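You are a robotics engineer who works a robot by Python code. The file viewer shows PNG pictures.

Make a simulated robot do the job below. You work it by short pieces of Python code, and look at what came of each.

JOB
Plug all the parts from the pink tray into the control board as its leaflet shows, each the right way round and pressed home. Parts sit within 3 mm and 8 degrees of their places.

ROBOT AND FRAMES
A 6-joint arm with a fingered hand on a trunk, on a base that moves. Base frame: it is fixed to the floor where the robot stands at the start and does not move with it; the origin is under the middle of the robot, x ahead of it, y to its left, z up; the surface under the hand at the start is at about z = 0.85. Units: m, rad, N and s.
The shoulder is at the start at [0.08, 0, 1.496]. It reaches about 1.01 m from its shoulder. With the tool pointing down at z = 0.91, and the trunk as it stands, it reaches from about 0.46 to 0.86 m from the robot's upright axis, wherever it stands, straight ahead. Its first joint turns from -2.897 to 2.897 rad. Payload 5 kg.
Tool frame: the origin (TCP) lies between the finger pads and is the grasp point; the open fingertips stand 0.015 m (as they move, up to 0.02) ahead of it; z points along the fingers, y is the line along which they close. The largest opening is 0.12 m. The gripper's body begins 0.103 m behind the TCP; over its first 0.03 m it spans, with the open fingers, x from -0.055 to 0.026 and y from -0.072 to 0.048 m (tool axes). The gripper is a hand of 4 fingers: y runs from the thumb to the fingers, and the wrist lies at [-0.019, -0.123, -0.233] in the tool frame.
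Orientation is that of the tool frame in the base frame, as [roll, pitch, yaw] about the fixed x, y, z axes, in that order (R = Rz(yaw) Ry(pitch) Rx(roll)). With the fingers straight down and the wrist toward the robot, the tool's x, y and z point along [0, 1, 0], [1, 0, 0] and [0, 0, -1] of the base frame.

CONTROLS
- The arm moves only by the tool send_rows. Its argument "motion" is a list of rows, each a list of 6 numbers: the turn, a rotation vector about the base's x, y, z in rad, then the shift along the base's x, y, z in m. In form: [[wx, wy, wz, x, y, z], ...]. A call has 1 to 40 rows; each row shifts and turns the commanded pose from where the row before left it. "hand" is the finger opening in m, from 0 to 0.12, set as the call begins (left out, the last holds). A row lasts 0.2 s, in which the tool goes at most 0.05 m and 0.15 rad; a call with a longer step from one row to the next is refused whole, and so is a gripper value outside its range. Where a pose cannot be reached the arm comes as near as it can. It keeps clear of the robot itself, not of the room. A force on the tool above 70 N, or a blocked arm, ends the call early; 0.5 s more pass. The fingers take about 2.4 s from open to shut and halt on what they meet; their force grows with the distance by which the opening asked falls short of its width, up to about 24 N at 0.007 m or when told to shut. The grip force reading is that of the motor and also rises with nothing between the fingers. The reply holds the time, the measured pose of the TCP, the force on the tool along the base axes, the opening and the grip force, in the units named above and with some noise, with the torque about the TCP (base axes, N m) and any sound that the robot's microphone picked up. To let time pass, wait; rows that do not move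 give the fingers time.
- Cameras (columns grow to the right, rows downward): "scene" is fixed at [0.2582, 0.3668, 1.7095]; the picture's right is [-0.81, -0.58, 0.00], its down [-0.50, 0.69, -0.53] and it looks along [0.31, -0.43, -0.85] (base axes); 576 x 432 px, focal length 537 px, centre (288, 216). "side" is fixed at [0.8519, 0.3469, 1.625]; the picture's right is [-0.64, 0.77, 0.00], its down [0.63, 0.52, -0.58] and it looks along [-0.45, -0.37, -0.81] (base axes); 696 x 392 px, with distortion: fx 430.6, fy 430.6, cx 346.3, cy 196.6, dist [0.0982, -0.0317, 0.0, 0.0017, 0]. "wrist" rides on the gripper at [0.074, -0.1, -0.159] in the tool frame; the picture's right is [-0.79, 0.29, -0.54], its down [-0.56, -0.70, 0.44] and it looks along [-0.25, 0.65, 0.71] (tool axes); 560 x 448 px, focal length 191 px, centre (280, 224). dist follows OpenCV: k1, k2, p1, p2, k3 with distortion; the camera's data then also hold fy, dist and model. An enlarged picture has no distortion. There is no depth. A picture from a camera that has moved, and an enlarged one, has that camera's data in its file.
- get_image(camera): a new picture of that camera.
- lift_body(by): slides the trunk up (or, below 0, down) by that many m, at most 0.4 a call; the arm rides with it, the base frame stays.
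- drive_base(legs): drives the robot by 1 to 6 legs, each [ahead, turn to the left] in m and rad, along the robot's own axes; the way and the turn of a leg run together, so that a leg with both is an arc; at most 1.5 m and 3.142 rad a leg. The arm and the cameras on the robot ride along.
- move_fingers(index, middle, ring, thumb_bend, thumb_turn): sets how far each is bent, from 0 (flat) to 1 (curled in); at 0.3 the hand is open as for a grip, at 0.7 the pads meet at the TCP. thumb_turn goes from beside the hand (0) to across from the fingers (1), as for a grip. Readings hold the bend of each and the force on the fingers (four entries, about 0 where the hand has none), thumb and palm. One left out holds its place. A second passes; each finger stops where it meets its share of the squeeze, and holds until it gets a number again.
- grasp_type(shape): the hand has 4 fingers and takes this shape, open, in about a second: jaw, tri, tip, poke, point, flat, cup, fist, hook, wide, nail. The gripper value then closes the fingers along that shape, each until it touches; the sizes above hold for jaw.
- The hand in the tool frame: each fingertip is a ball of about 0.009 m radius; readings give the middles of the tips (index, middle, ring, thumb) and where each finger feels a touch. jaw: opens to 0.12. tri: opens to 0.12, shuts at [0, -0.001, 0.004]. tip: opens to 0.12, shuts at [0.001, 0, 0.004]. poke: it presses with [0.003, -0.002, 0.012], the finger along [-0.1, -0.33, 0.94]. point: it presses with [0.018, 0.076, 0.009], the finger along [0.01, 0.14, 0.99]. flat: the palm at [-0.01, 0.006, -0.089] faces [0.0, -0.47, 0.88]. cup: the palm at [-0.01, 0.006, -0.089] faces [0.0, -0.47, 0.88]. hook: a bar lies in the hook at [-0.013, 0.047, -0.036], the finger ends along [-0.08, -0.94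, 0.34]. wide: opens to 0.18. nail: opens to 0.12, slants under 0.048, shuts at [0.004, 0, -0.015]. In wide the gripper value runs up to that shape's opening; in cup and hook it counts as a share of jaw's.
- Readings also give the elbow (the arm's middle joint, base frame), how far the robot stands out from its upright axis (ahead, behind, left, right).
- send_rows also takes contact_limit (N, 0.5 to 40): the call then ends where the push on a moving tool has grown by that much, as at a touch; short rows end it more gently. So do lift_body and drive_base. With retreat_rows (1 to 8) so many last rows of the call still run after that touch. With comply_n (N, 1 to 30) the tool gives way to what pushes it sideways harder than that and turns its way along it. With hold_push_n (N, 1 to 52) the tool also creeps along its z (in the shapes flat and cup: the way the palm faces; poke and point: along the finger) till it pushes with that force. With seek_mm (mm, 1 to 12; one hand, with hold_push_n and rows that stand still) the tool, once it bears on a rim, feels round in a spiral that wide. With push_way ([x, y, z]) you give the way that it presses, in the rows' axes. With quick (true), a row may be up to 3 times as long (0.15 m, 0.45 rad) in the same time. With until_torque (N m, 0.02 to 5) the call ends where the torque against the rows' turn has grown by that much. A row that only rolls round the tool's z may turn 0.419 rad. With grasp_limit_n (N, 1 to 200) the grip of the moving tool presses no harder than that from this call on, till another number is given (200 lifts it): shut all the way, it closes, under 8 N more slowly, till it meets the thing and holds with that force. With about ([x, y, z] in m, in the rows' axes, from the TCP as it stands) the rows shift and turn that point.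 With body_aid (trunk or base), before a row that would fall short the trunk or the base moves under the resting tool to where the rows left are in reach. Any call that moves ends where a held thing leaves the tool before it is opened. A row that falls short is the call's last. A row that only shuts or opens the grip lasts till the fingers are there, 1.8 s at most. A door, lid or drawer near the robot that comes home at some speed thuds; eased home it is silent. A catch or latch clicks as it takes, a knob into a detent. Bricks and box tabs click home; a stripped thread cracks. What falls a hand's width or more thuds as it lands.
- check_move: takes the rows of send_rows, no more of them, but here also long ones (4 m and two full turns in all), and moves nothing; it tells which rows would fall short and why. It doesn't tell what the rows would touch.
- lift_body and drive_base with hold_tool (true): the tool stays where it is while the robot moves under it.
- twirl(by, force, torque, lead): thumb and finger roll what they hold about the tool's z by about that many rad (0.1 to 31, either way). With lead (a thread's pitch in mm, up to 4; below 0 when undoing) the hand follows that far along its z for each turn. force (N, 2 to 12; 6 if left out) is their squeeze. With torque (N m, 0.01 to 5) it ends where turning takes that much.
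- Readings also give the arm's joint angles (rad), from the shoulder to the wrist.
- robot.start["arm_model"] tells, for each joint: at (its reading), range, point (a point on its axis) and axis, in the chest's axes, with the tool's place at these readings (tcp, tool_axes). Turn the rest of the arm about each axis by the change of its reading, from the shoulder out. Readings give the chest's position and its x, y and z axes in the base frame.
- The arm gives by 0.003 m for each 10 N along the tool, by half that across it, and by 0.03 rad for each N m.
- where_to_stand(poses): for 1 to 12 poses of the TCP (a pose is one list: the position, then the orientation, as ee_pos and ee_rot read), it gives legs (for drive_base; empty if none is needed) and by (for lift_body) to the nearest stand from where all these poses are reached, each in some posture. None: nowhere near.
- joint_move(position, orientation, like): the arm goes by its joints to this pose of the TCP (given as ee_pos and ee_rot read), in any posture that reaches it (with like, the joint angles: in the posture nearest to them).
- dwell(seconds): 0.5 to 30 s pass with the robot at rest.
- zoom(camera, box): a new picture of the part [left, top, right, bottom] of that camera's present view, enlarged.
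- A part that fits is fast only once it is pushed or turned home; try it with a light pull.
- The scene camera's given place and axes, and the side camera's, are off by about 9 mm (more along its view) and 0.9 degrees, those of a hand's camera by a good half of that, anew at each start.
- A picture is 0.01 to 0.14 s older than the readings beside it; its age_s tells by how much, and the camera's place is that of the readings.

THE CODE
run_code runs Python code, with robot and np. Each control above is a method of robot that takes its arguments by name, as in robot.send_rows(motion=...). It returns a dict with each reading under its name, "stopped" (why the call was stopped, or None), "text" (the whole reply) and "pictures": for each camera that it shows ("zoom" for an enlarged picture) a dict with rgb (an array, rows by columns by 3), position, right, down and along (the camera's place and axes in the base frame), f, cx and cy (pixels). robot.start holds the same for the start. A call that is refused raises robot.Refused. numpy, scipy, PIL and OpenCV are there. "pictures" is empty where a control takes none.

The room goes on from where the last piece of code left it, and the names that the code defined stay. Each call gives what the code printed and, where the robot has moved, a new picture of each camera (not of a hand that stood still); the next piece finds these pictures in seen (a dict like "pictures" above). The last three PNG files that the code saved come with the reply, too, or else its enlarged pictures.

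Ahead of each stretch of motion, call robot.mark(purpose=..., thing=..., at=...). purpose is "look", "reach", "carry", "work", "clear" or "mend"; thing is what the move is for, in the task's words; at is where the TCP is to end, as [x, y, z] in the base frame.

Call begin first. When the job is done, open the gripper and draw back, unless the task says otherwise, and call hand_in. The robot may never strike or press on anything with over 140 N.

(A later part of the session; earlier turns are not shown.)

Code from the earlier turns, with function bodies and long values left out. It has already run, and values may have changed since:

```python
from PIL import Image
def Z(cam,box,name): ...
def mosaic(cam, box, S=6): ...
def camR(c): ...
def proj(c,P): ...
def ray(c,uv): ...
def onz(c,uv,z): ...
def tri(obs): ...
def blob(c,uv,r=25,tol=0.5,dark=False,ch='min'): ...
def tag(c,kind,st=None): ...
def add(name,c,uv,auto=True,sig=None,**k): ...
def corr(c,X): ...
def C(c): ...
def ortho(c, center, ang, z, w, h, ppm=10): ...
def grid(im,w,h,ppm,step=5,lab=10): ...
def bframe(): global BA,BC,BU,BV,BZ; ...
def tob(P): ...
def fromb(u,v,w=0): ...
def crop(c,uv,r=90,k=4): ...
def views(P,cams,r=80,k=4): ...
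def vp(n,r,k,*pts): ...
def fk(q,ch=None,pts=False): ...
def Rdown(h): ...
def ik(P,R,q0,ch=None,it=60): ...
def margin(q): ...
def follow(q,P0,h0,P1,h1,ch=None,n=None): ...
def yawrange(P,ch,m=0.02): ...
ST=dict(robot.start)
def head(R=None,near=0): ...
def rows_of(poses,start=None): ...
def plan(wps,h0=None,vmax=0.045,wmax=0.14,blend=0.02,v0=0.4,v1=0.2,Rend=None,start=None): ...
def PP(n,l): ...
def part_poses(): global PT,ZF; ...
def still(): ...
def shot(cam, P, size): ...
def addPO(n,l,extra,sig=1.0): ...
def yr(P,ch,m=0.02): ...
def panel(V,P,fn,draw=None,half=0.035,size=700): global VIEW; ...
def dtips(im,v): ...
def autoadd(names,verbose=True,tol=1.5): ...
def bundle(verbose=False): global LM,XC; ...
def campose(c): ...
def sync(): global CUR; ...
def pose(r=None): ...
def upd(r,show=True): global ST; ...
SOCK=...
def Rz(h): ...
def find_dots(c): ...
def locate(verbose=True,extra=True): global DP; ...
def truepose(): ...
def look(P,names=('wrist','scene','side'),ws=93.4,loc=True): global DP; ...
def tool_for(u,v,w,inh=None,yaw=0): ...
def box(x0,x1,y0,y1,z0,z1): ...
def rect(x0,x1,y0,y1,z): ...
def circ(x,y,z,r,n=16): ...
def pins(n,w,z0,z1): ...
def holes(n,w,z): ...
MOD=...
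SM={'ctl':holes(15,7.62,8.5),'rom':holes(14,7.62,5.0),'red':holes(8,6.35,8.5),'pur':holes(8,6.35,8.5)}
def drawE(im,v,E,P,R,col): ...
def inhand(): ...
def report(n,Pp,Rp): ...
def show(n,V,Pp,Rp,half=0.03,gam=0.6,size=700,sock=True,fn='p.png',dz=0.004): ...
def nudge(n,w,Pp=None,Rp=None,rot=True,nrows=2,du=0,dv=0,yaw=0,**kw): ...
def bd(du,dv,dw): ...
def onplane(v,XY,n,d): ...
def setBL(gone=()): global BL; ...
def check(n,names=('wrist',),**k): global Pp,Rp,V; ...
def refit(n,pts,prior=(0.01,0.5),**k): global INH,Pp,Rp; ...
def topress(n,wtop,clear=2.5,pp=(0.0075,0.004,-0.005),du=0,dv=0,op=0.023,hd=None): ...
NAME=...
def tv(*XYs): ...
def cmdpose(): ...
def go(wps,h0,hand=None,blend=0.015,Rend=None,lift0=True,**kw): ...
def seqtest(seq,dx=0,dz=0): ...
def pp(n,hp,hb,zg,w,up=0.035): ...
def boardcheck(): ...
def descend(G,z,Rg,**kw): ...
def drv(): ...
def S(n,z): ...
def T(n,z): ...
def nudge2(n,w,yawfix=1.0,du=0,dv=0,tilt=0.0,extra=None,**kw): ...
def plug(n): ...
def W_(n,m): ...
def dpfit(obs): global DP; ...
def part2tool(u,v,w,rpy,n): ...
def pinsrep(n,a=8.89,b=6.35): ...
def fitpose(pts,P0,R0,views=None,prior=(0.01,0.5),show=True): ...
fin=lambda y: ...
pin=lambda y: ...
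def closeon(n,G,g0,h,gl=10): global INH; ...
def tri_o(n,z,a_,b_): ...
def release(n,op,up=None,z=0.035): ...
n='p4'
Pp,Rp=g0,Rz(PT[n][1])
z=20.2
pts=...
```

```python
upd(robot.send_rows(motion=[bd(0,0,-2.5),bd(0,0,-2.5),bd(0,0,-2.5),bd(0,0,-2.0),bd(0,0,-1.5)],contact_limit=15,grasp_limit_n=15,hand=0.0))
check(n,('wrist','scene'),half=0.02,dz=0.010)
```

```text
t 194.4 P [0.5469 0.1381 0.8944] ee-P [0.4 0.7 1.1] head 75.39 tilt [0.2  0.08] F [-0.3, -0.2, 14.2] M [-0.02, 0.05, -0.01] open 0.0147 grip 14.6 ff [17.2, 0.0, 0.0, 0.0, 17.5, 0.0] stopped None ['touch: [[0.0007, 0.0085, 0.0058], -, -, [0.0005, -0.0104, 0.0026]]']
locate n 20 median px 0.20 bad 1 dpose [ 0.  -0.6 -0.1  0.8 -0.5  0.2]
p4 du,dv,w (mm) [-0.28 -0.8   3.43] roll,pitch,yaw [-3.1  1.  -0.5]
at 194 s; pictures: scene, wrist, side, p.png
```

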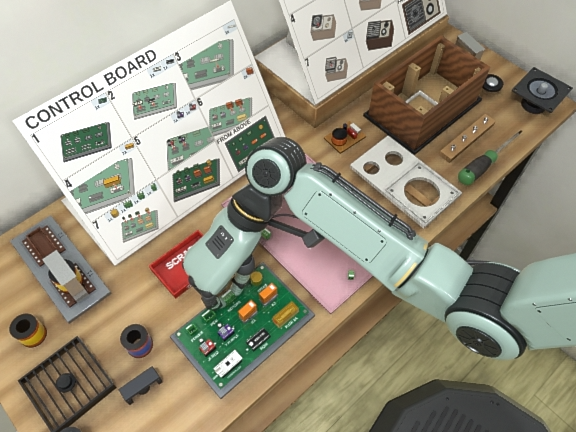

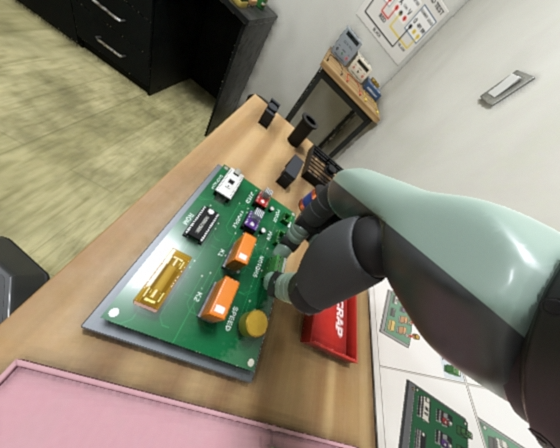

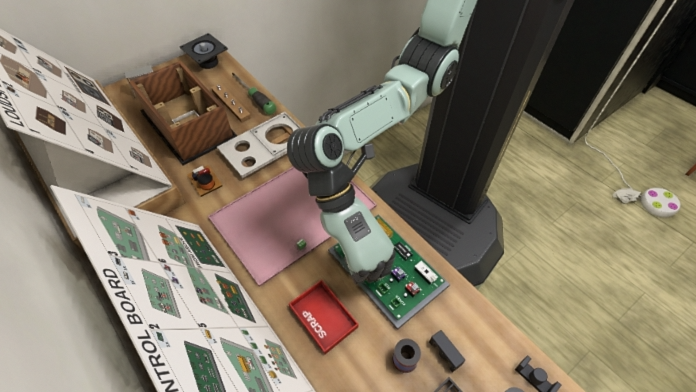

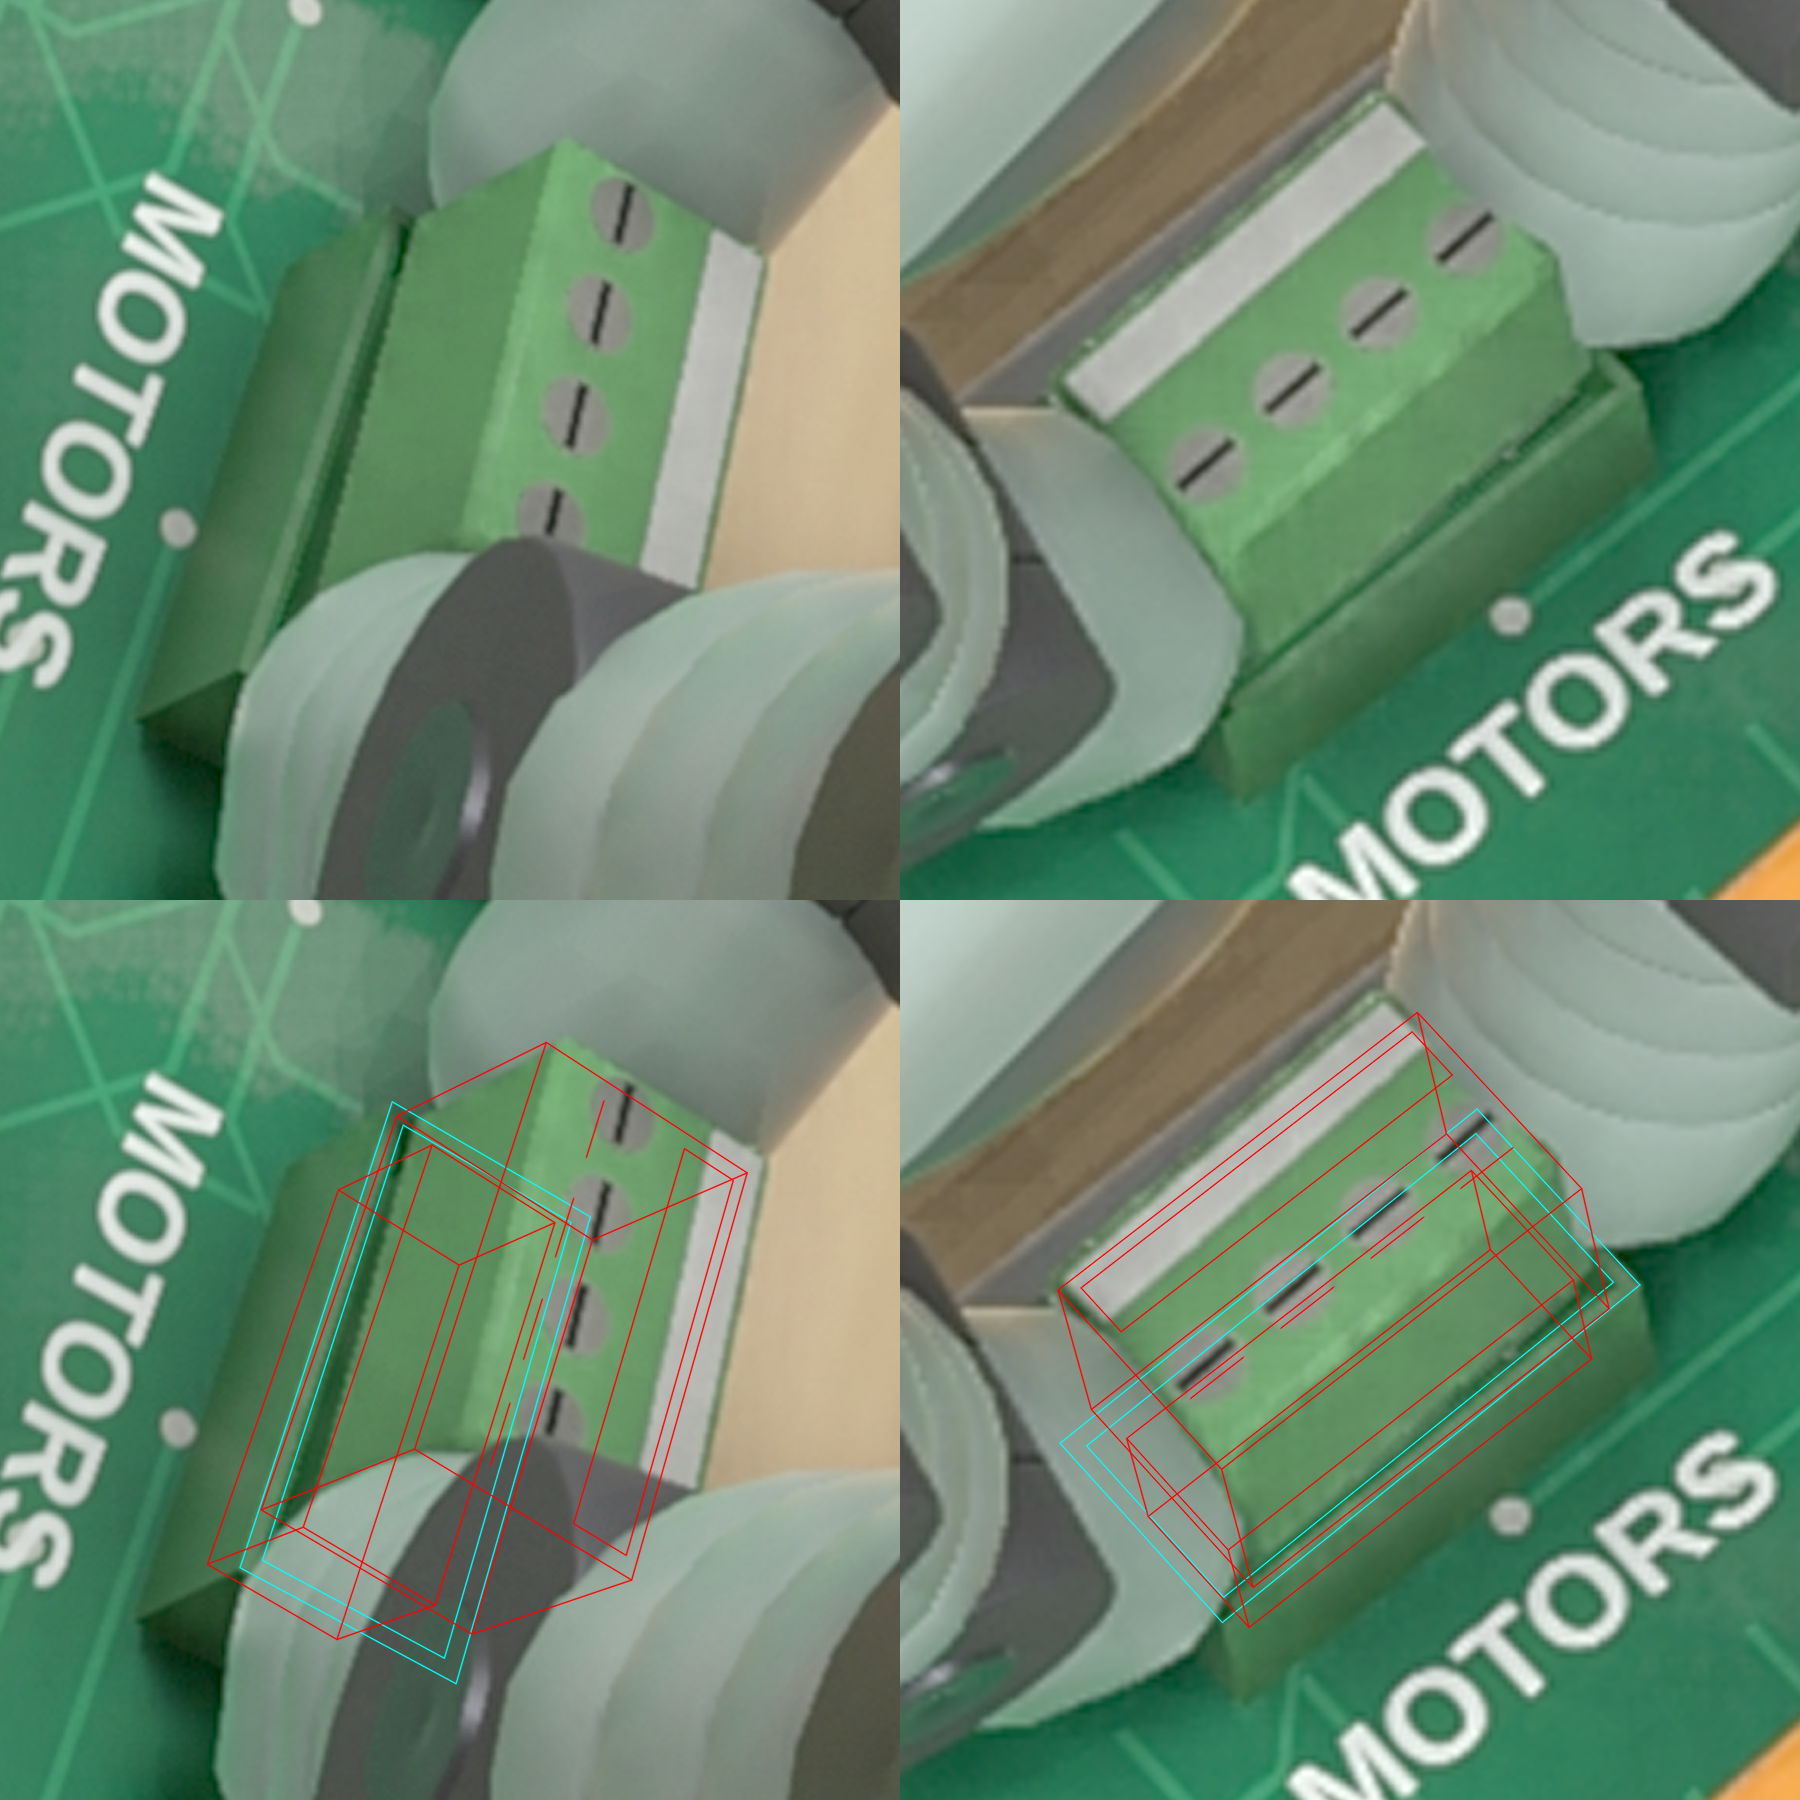

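```python
z=20.2
pts=[((-7.62,-2.35,z),(624,215)),((-2.54,-2.35,z),(601,313)),((2.54,-2.35,z),(577,416)),((-9.36,2.35,20.1),(712,230)),((-9.36,5.25,20.1),(762,258)),
((-9.36,2.35,20.1),(9.36,2.35,20.1),(641,566)),((-9.36,5.25,20.1),(9.36,5.25,20.1),(696,586)),((7.62,-2.35,z),(551,517)),
((-7.62,-2.35,z),(1206,464)),((-2.54,-2.35,z),(1293,389)),((2.54,-2.35,z),(1380,313)),((7.62,-2.35,z),(1465,238)),((-9.36,2.35,20.1),(1108,422)),((-9.36,5.25,20.1),(1064,381)),((9.36,5.25,20.1),(1382,101)),((9.36,2.35,20.1),(1426,143)),
((-10.16,-5.9,8.3),(10.16,-5.9,8.3),(412,235)),((-10.16,-5.9,8.3),(10.16,-5.9,8.3),(320,575)),((-10.16,-5.9,8.3),(10.16,-5.9,8.3),(1585,370)),((-10.16,-5.9,8.3),(10.16,-5.9,8.3),(1270,652))]
refit(n,pts,half=0.02,dz=0.008)
```

```text
fit P [0.5455 0.1373 0.877 ] rpy [ -3.1  -2.2 -99.7] res [-2, -2, -1, -2, -1, -2, -2, -1, -2, 1, -3, -3, 1, 3, -1, -1, -1, -2, -2, -2, -1, -2, -1, 0, 1, -2, 1, 0, -1, 0, 0, 2, -1, 2]
p4 du,dv,w (mm) [ 0.5  -0.25  5.65] roll,pitch,yaw [-3.1 -2.2  1.9]
INH [ 2.0306 -0.8299 17.6554]
at 194 s; pictures: p.png
```

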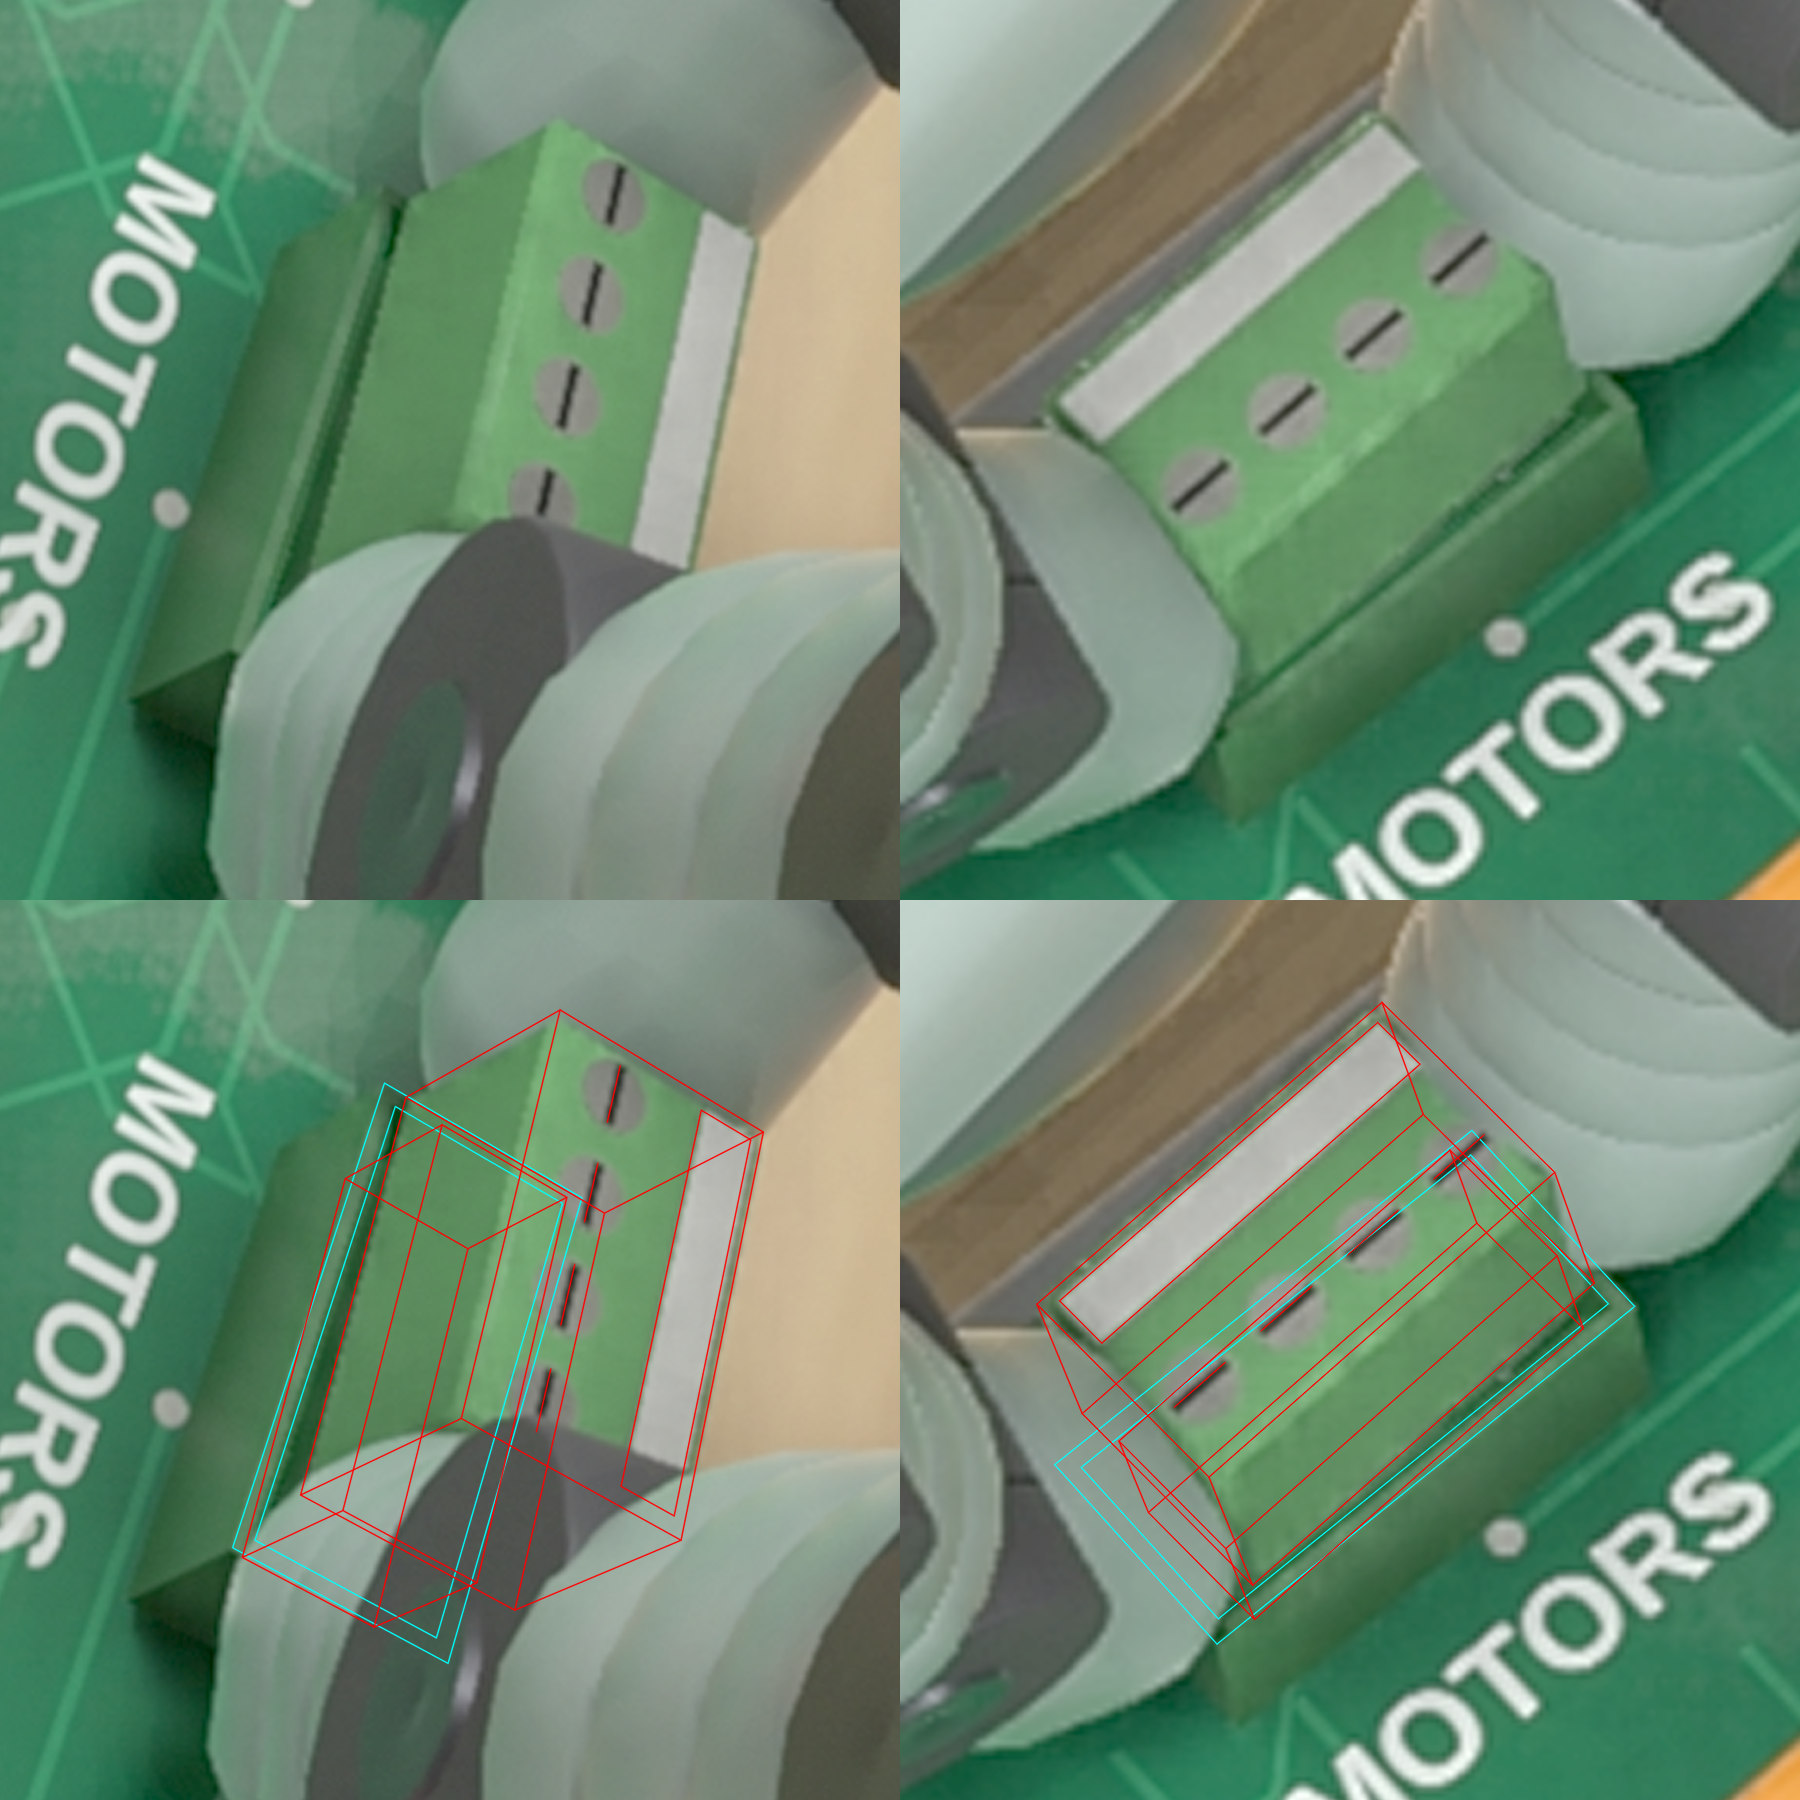

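```python
ims=[]
for cam,box in [('scene',[100,178,172,232]),('scene',[215,115,287,169]),('scene',[175,300,231,342])]:
    ims.append(robot.zoom(camera=cam,box=box)['pictures']['zoom']['rgb'])
a=np.hstack([np.array(Image.fromarray(i).resize((864,648),Image.LANCZOS)) for i in ims[:2]])
b=robot.zoom(camera='side',box=[365,278,427,313])['pictures']['zoom']['rgb']
b=np.array(Image.fromarray(b).resize((1152,648),Image.LANCZOS))[:,144:1008]
b=np.hstack([np.array(Image.fromarray(ims[2]).resize((864,648),Image.LANCZOS)),b])
Image.fromarray(np.vstack([a,b])).save('p.png')
c=robot.zoom(camera='wrist',box=[400,376,490,448])['pictures']['zoom']['rgb'];Image.fromarray(c).resize((1120,896),Image.LANCZOS).save('q.png')
import os;print(sorted(os.listdir('.'))[:80])
```

```text
['.link', '.mark', '.new', '.shown', 'blank.png', 'board.png', 'd1.png', 'hd.png', 'hs.png', 'hw.png', 'leaf.png', 'leafr.png', 'leafr2.png', 'md.png', 'ml.png', 'ms.png', 'mw0.png', 'mw1.png', 'now.json', 'o1.png', 'oa.png', 'ob.png', 'p.png', 'pics', 'printed.txt', 'q.png', 't1.png', 't2.png', 'tray.png', 'v1.png', 'v2.png', 'v3.png', 'w.png']
at 194 s; pictures: p.png, q.png
```

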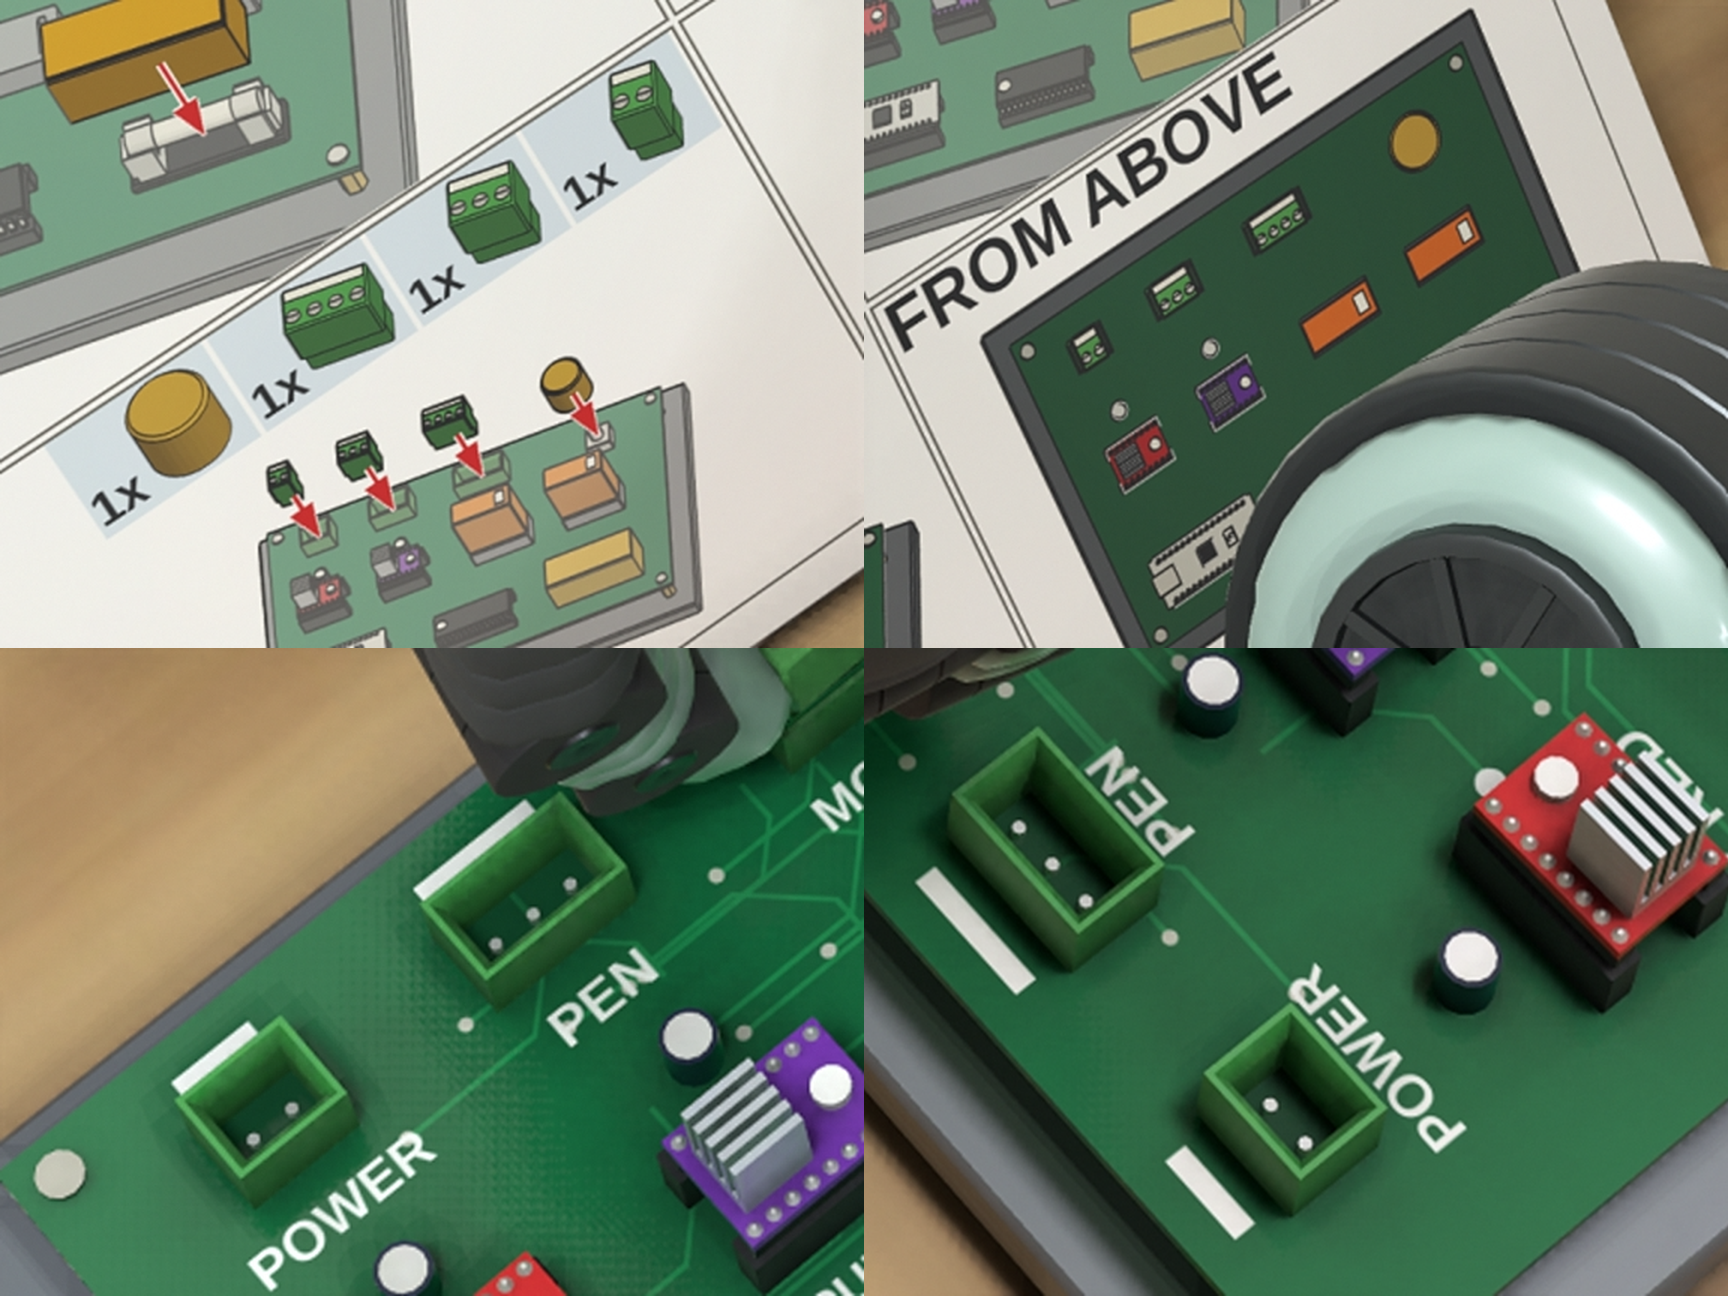

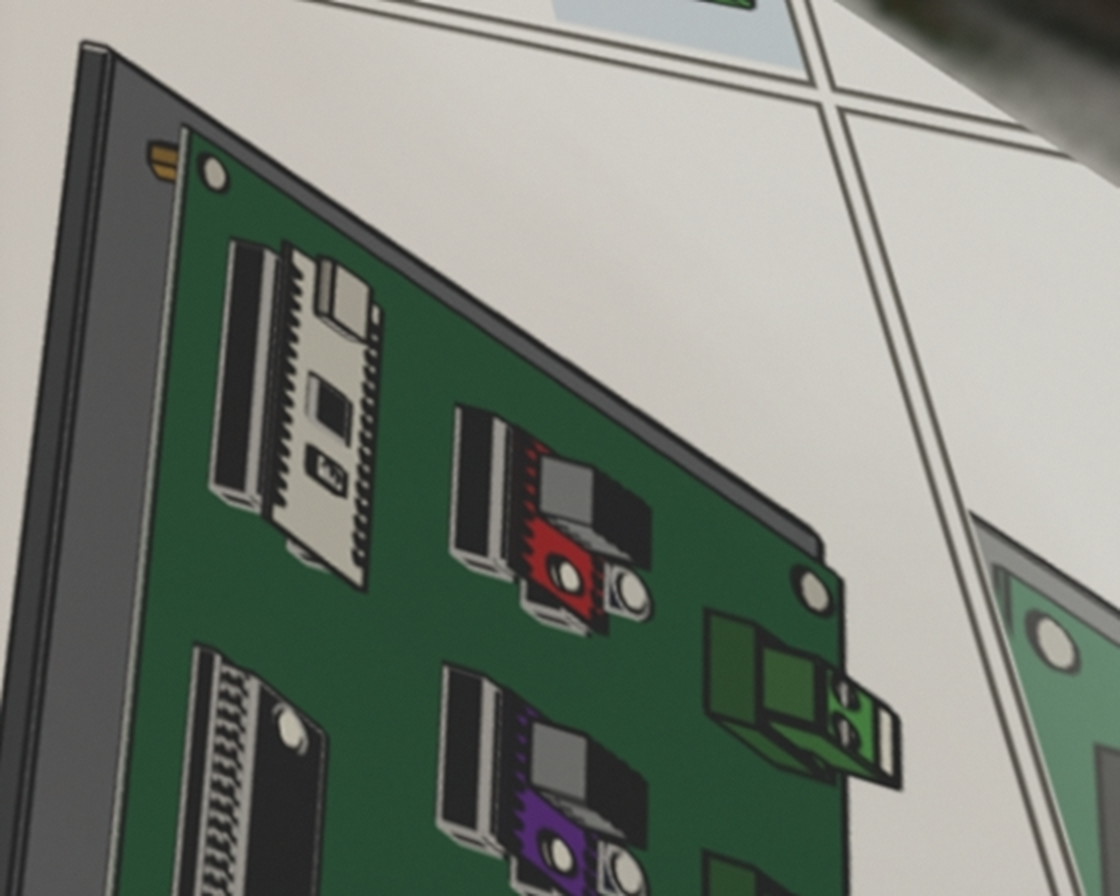

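```python
Pq=Pp.copy();Rq=Rp.copy()
robot.mark(purpose='work',thing=NAME[n],at=fromb(*SOCK[n],37.7).tolist())
upd(robot.send_rows(motion=[bd(0,0,4.5),bd(0,0,2.5),bd(0,0,1.0),bd(0,0,10),bd(0,0,7)],hand=0.027))
V=look(Pq+[0,0,0.015],('wrist','scene'));Pp,Rp=Pq,Rq;print(tob(truepose()[0]));show(n,V,Pp,Rp,half=0.024,size=900,dz=0.012)
```

```text
t 195.9 P [0.5455 0.1401 0.9109] ee-P [-0.8 -0.4  1.4] head 75.41 tilt [-0.03  0.07] F [-0.2, -0.7, -0.1] M [-0.01, 0.01, -0.02] open 0.0275 grip 0.0 ff [0.1, 0.1, 0.0, 0.0, 0.1, 0.0] stopped None []
locate n 22 median px 0.19 bad 1 dpose [-1.3  0.8 -1.3  1.2 -1.4  1.2]
[ 6.8662 44.6063 40.8272]
at 196 s; pictures: scene, wrist, side, p.png
```

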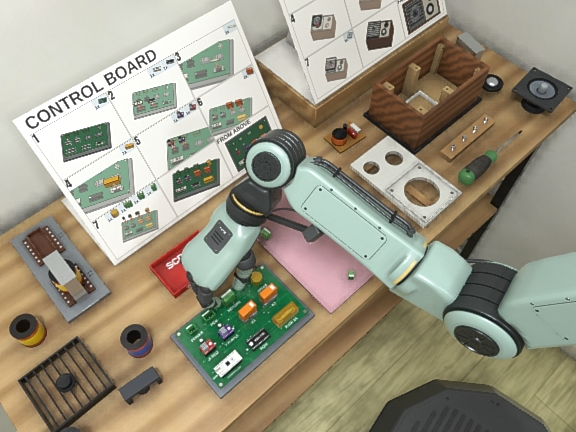

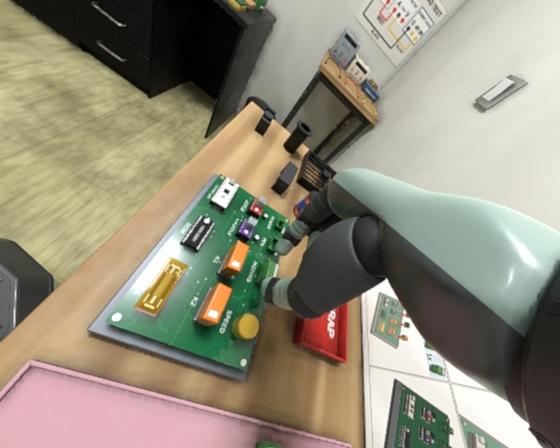

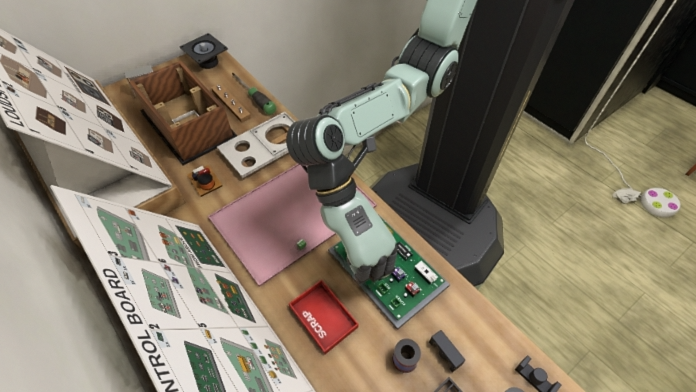

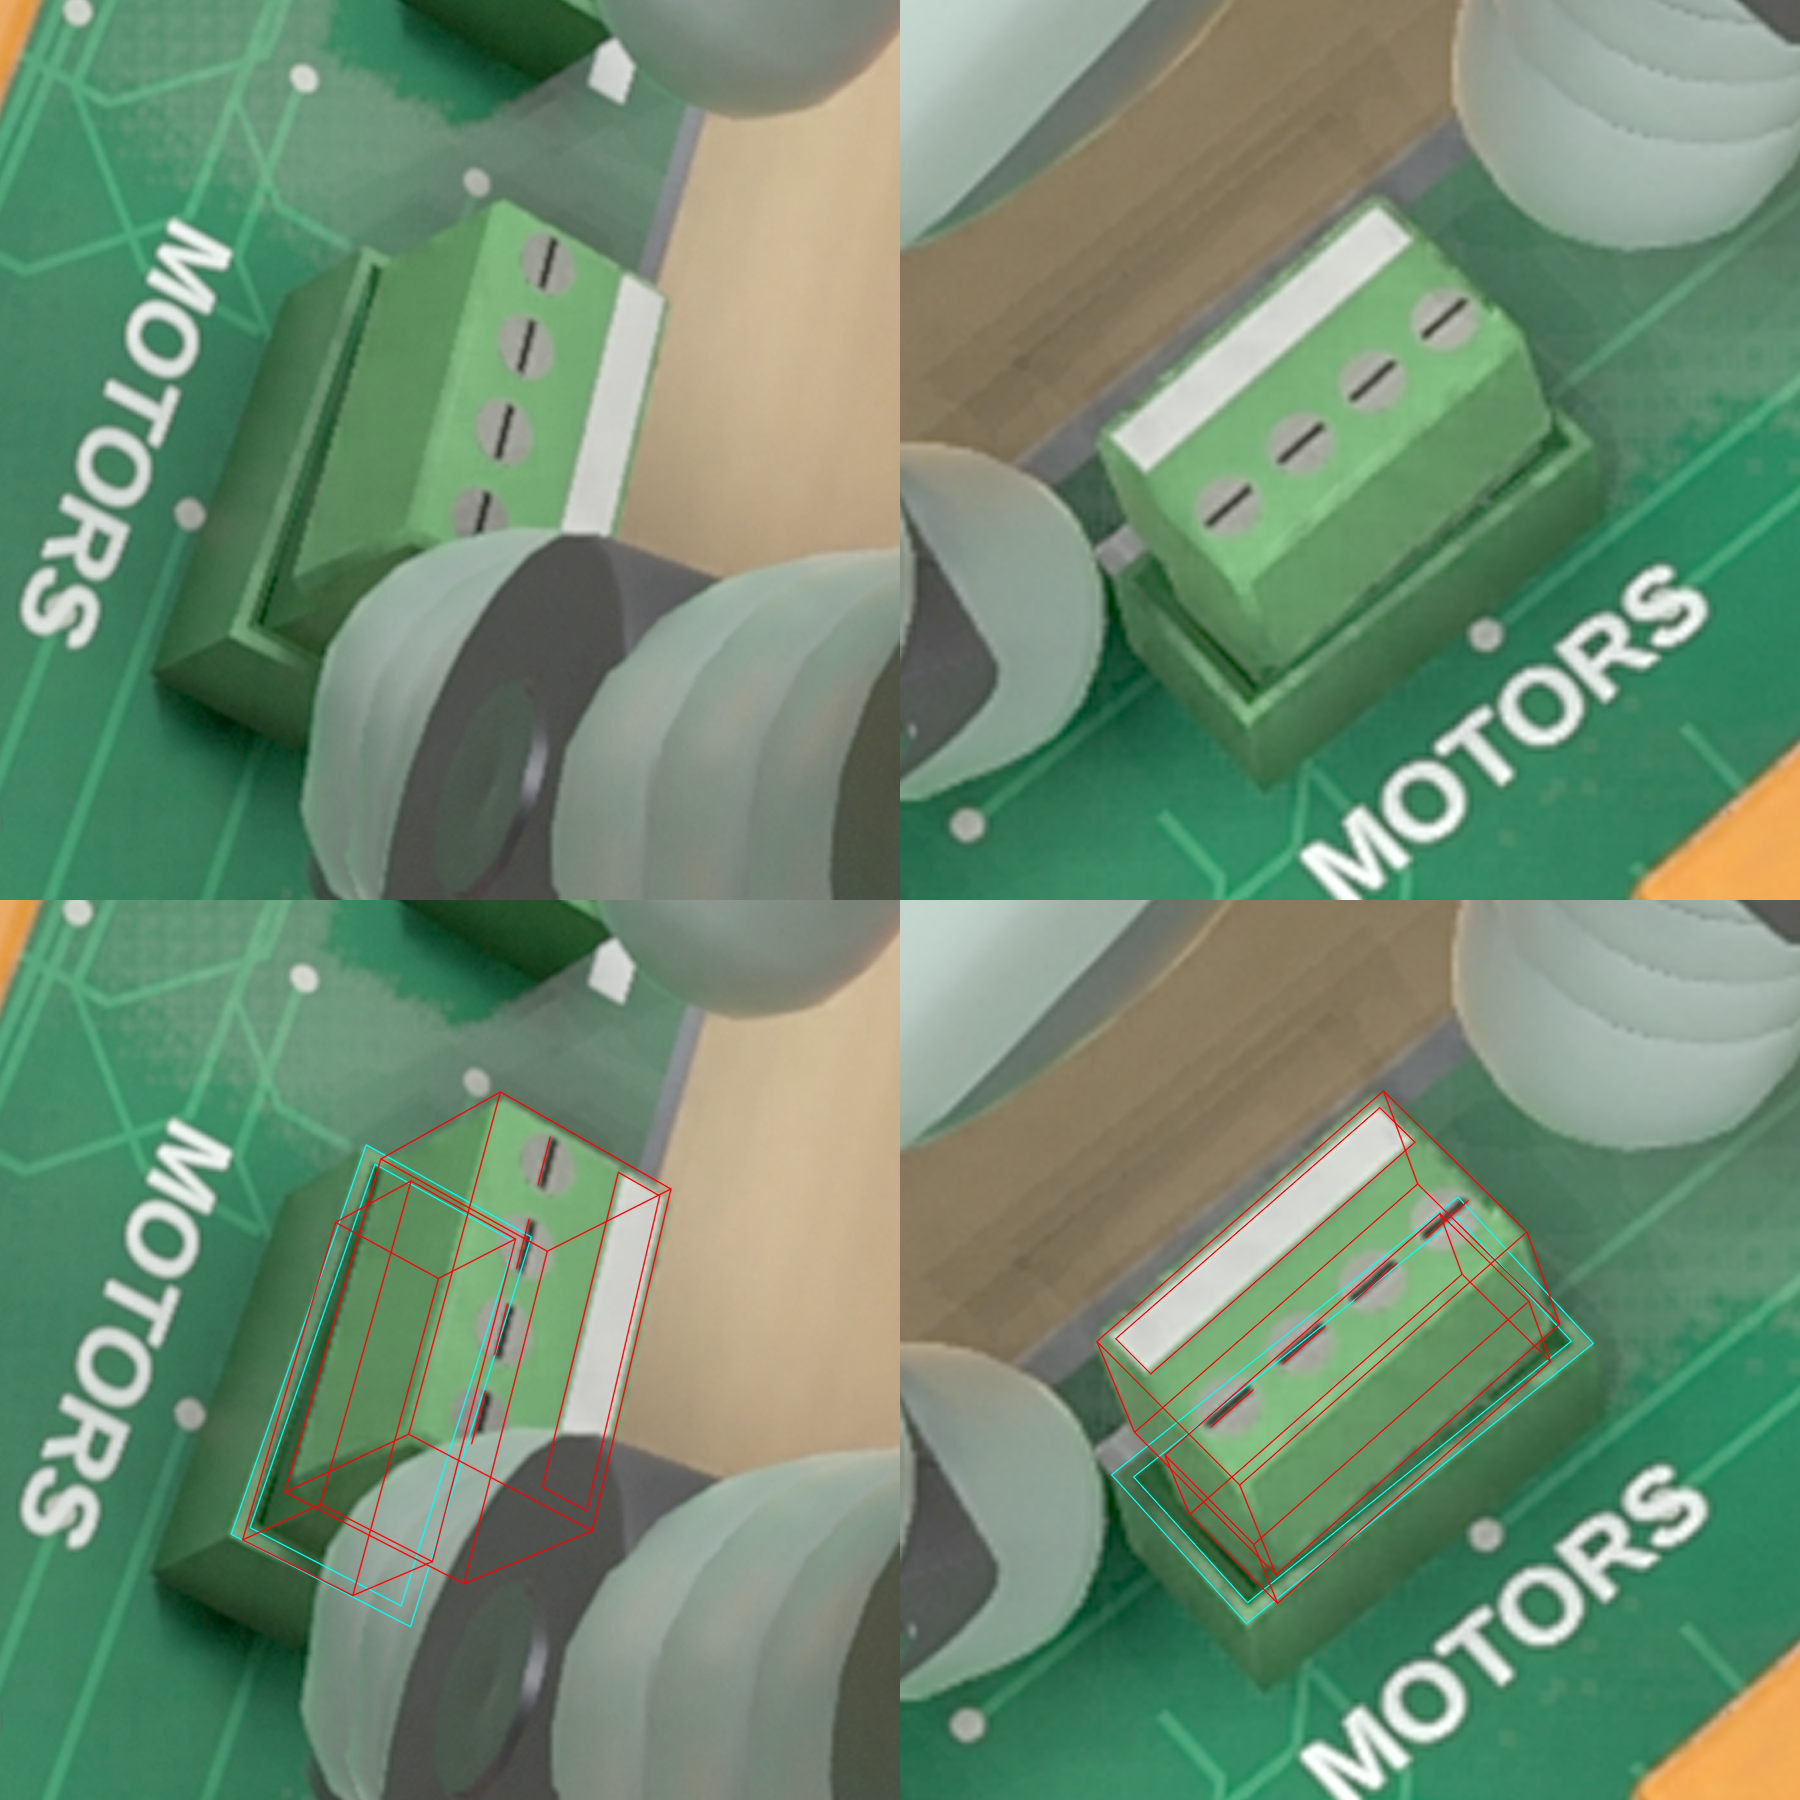

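```python
upd(robot.send_rows(motion=[bd(0,0.3,3.0),[0]*6,[0]*6],hand=0.0,grasp_limit_n=8));print(ST['fingertips'])
V=look(Pq+[0,0,0.018],('wrist','scene','side'));Pp,Rp=Pq,Rq;print(tob(truepose()[0]));show(n,V,Pp,Rp,half=0.028,size=660,dz=0.018)
```

```text
t 197.0 P [0.5464 0.1396 0.9147] ee-P [-1.8  0.2  0.6] head 75.26 tilt [-0.15 -0.09] F [-0.5, 0.2, 0.2] M [0.01, -0.03, 0.02] open 0.002 grip 0.2 ff [0.0, 0.0, 0.0, 0.1, 0.0, 0.1] stopped None ['mean force: [-0.21, 0.13, -0.06]']
[[0.0029, 0.0072, 0.0062], [-0.0121, -0.0047, -0.0567], [-0.0324, -0.008, -0.0669], [0.0001, -0.0134, 0.0033]]
locate n 22 median px 0.18 bad 1 dpose [ 1.3 -0.7  1.7  0.6 -0.9  0.2]
[ 6.7841 44.939  43.6332]
at 197 s; pictures: scene, wrist, side, p.png
```

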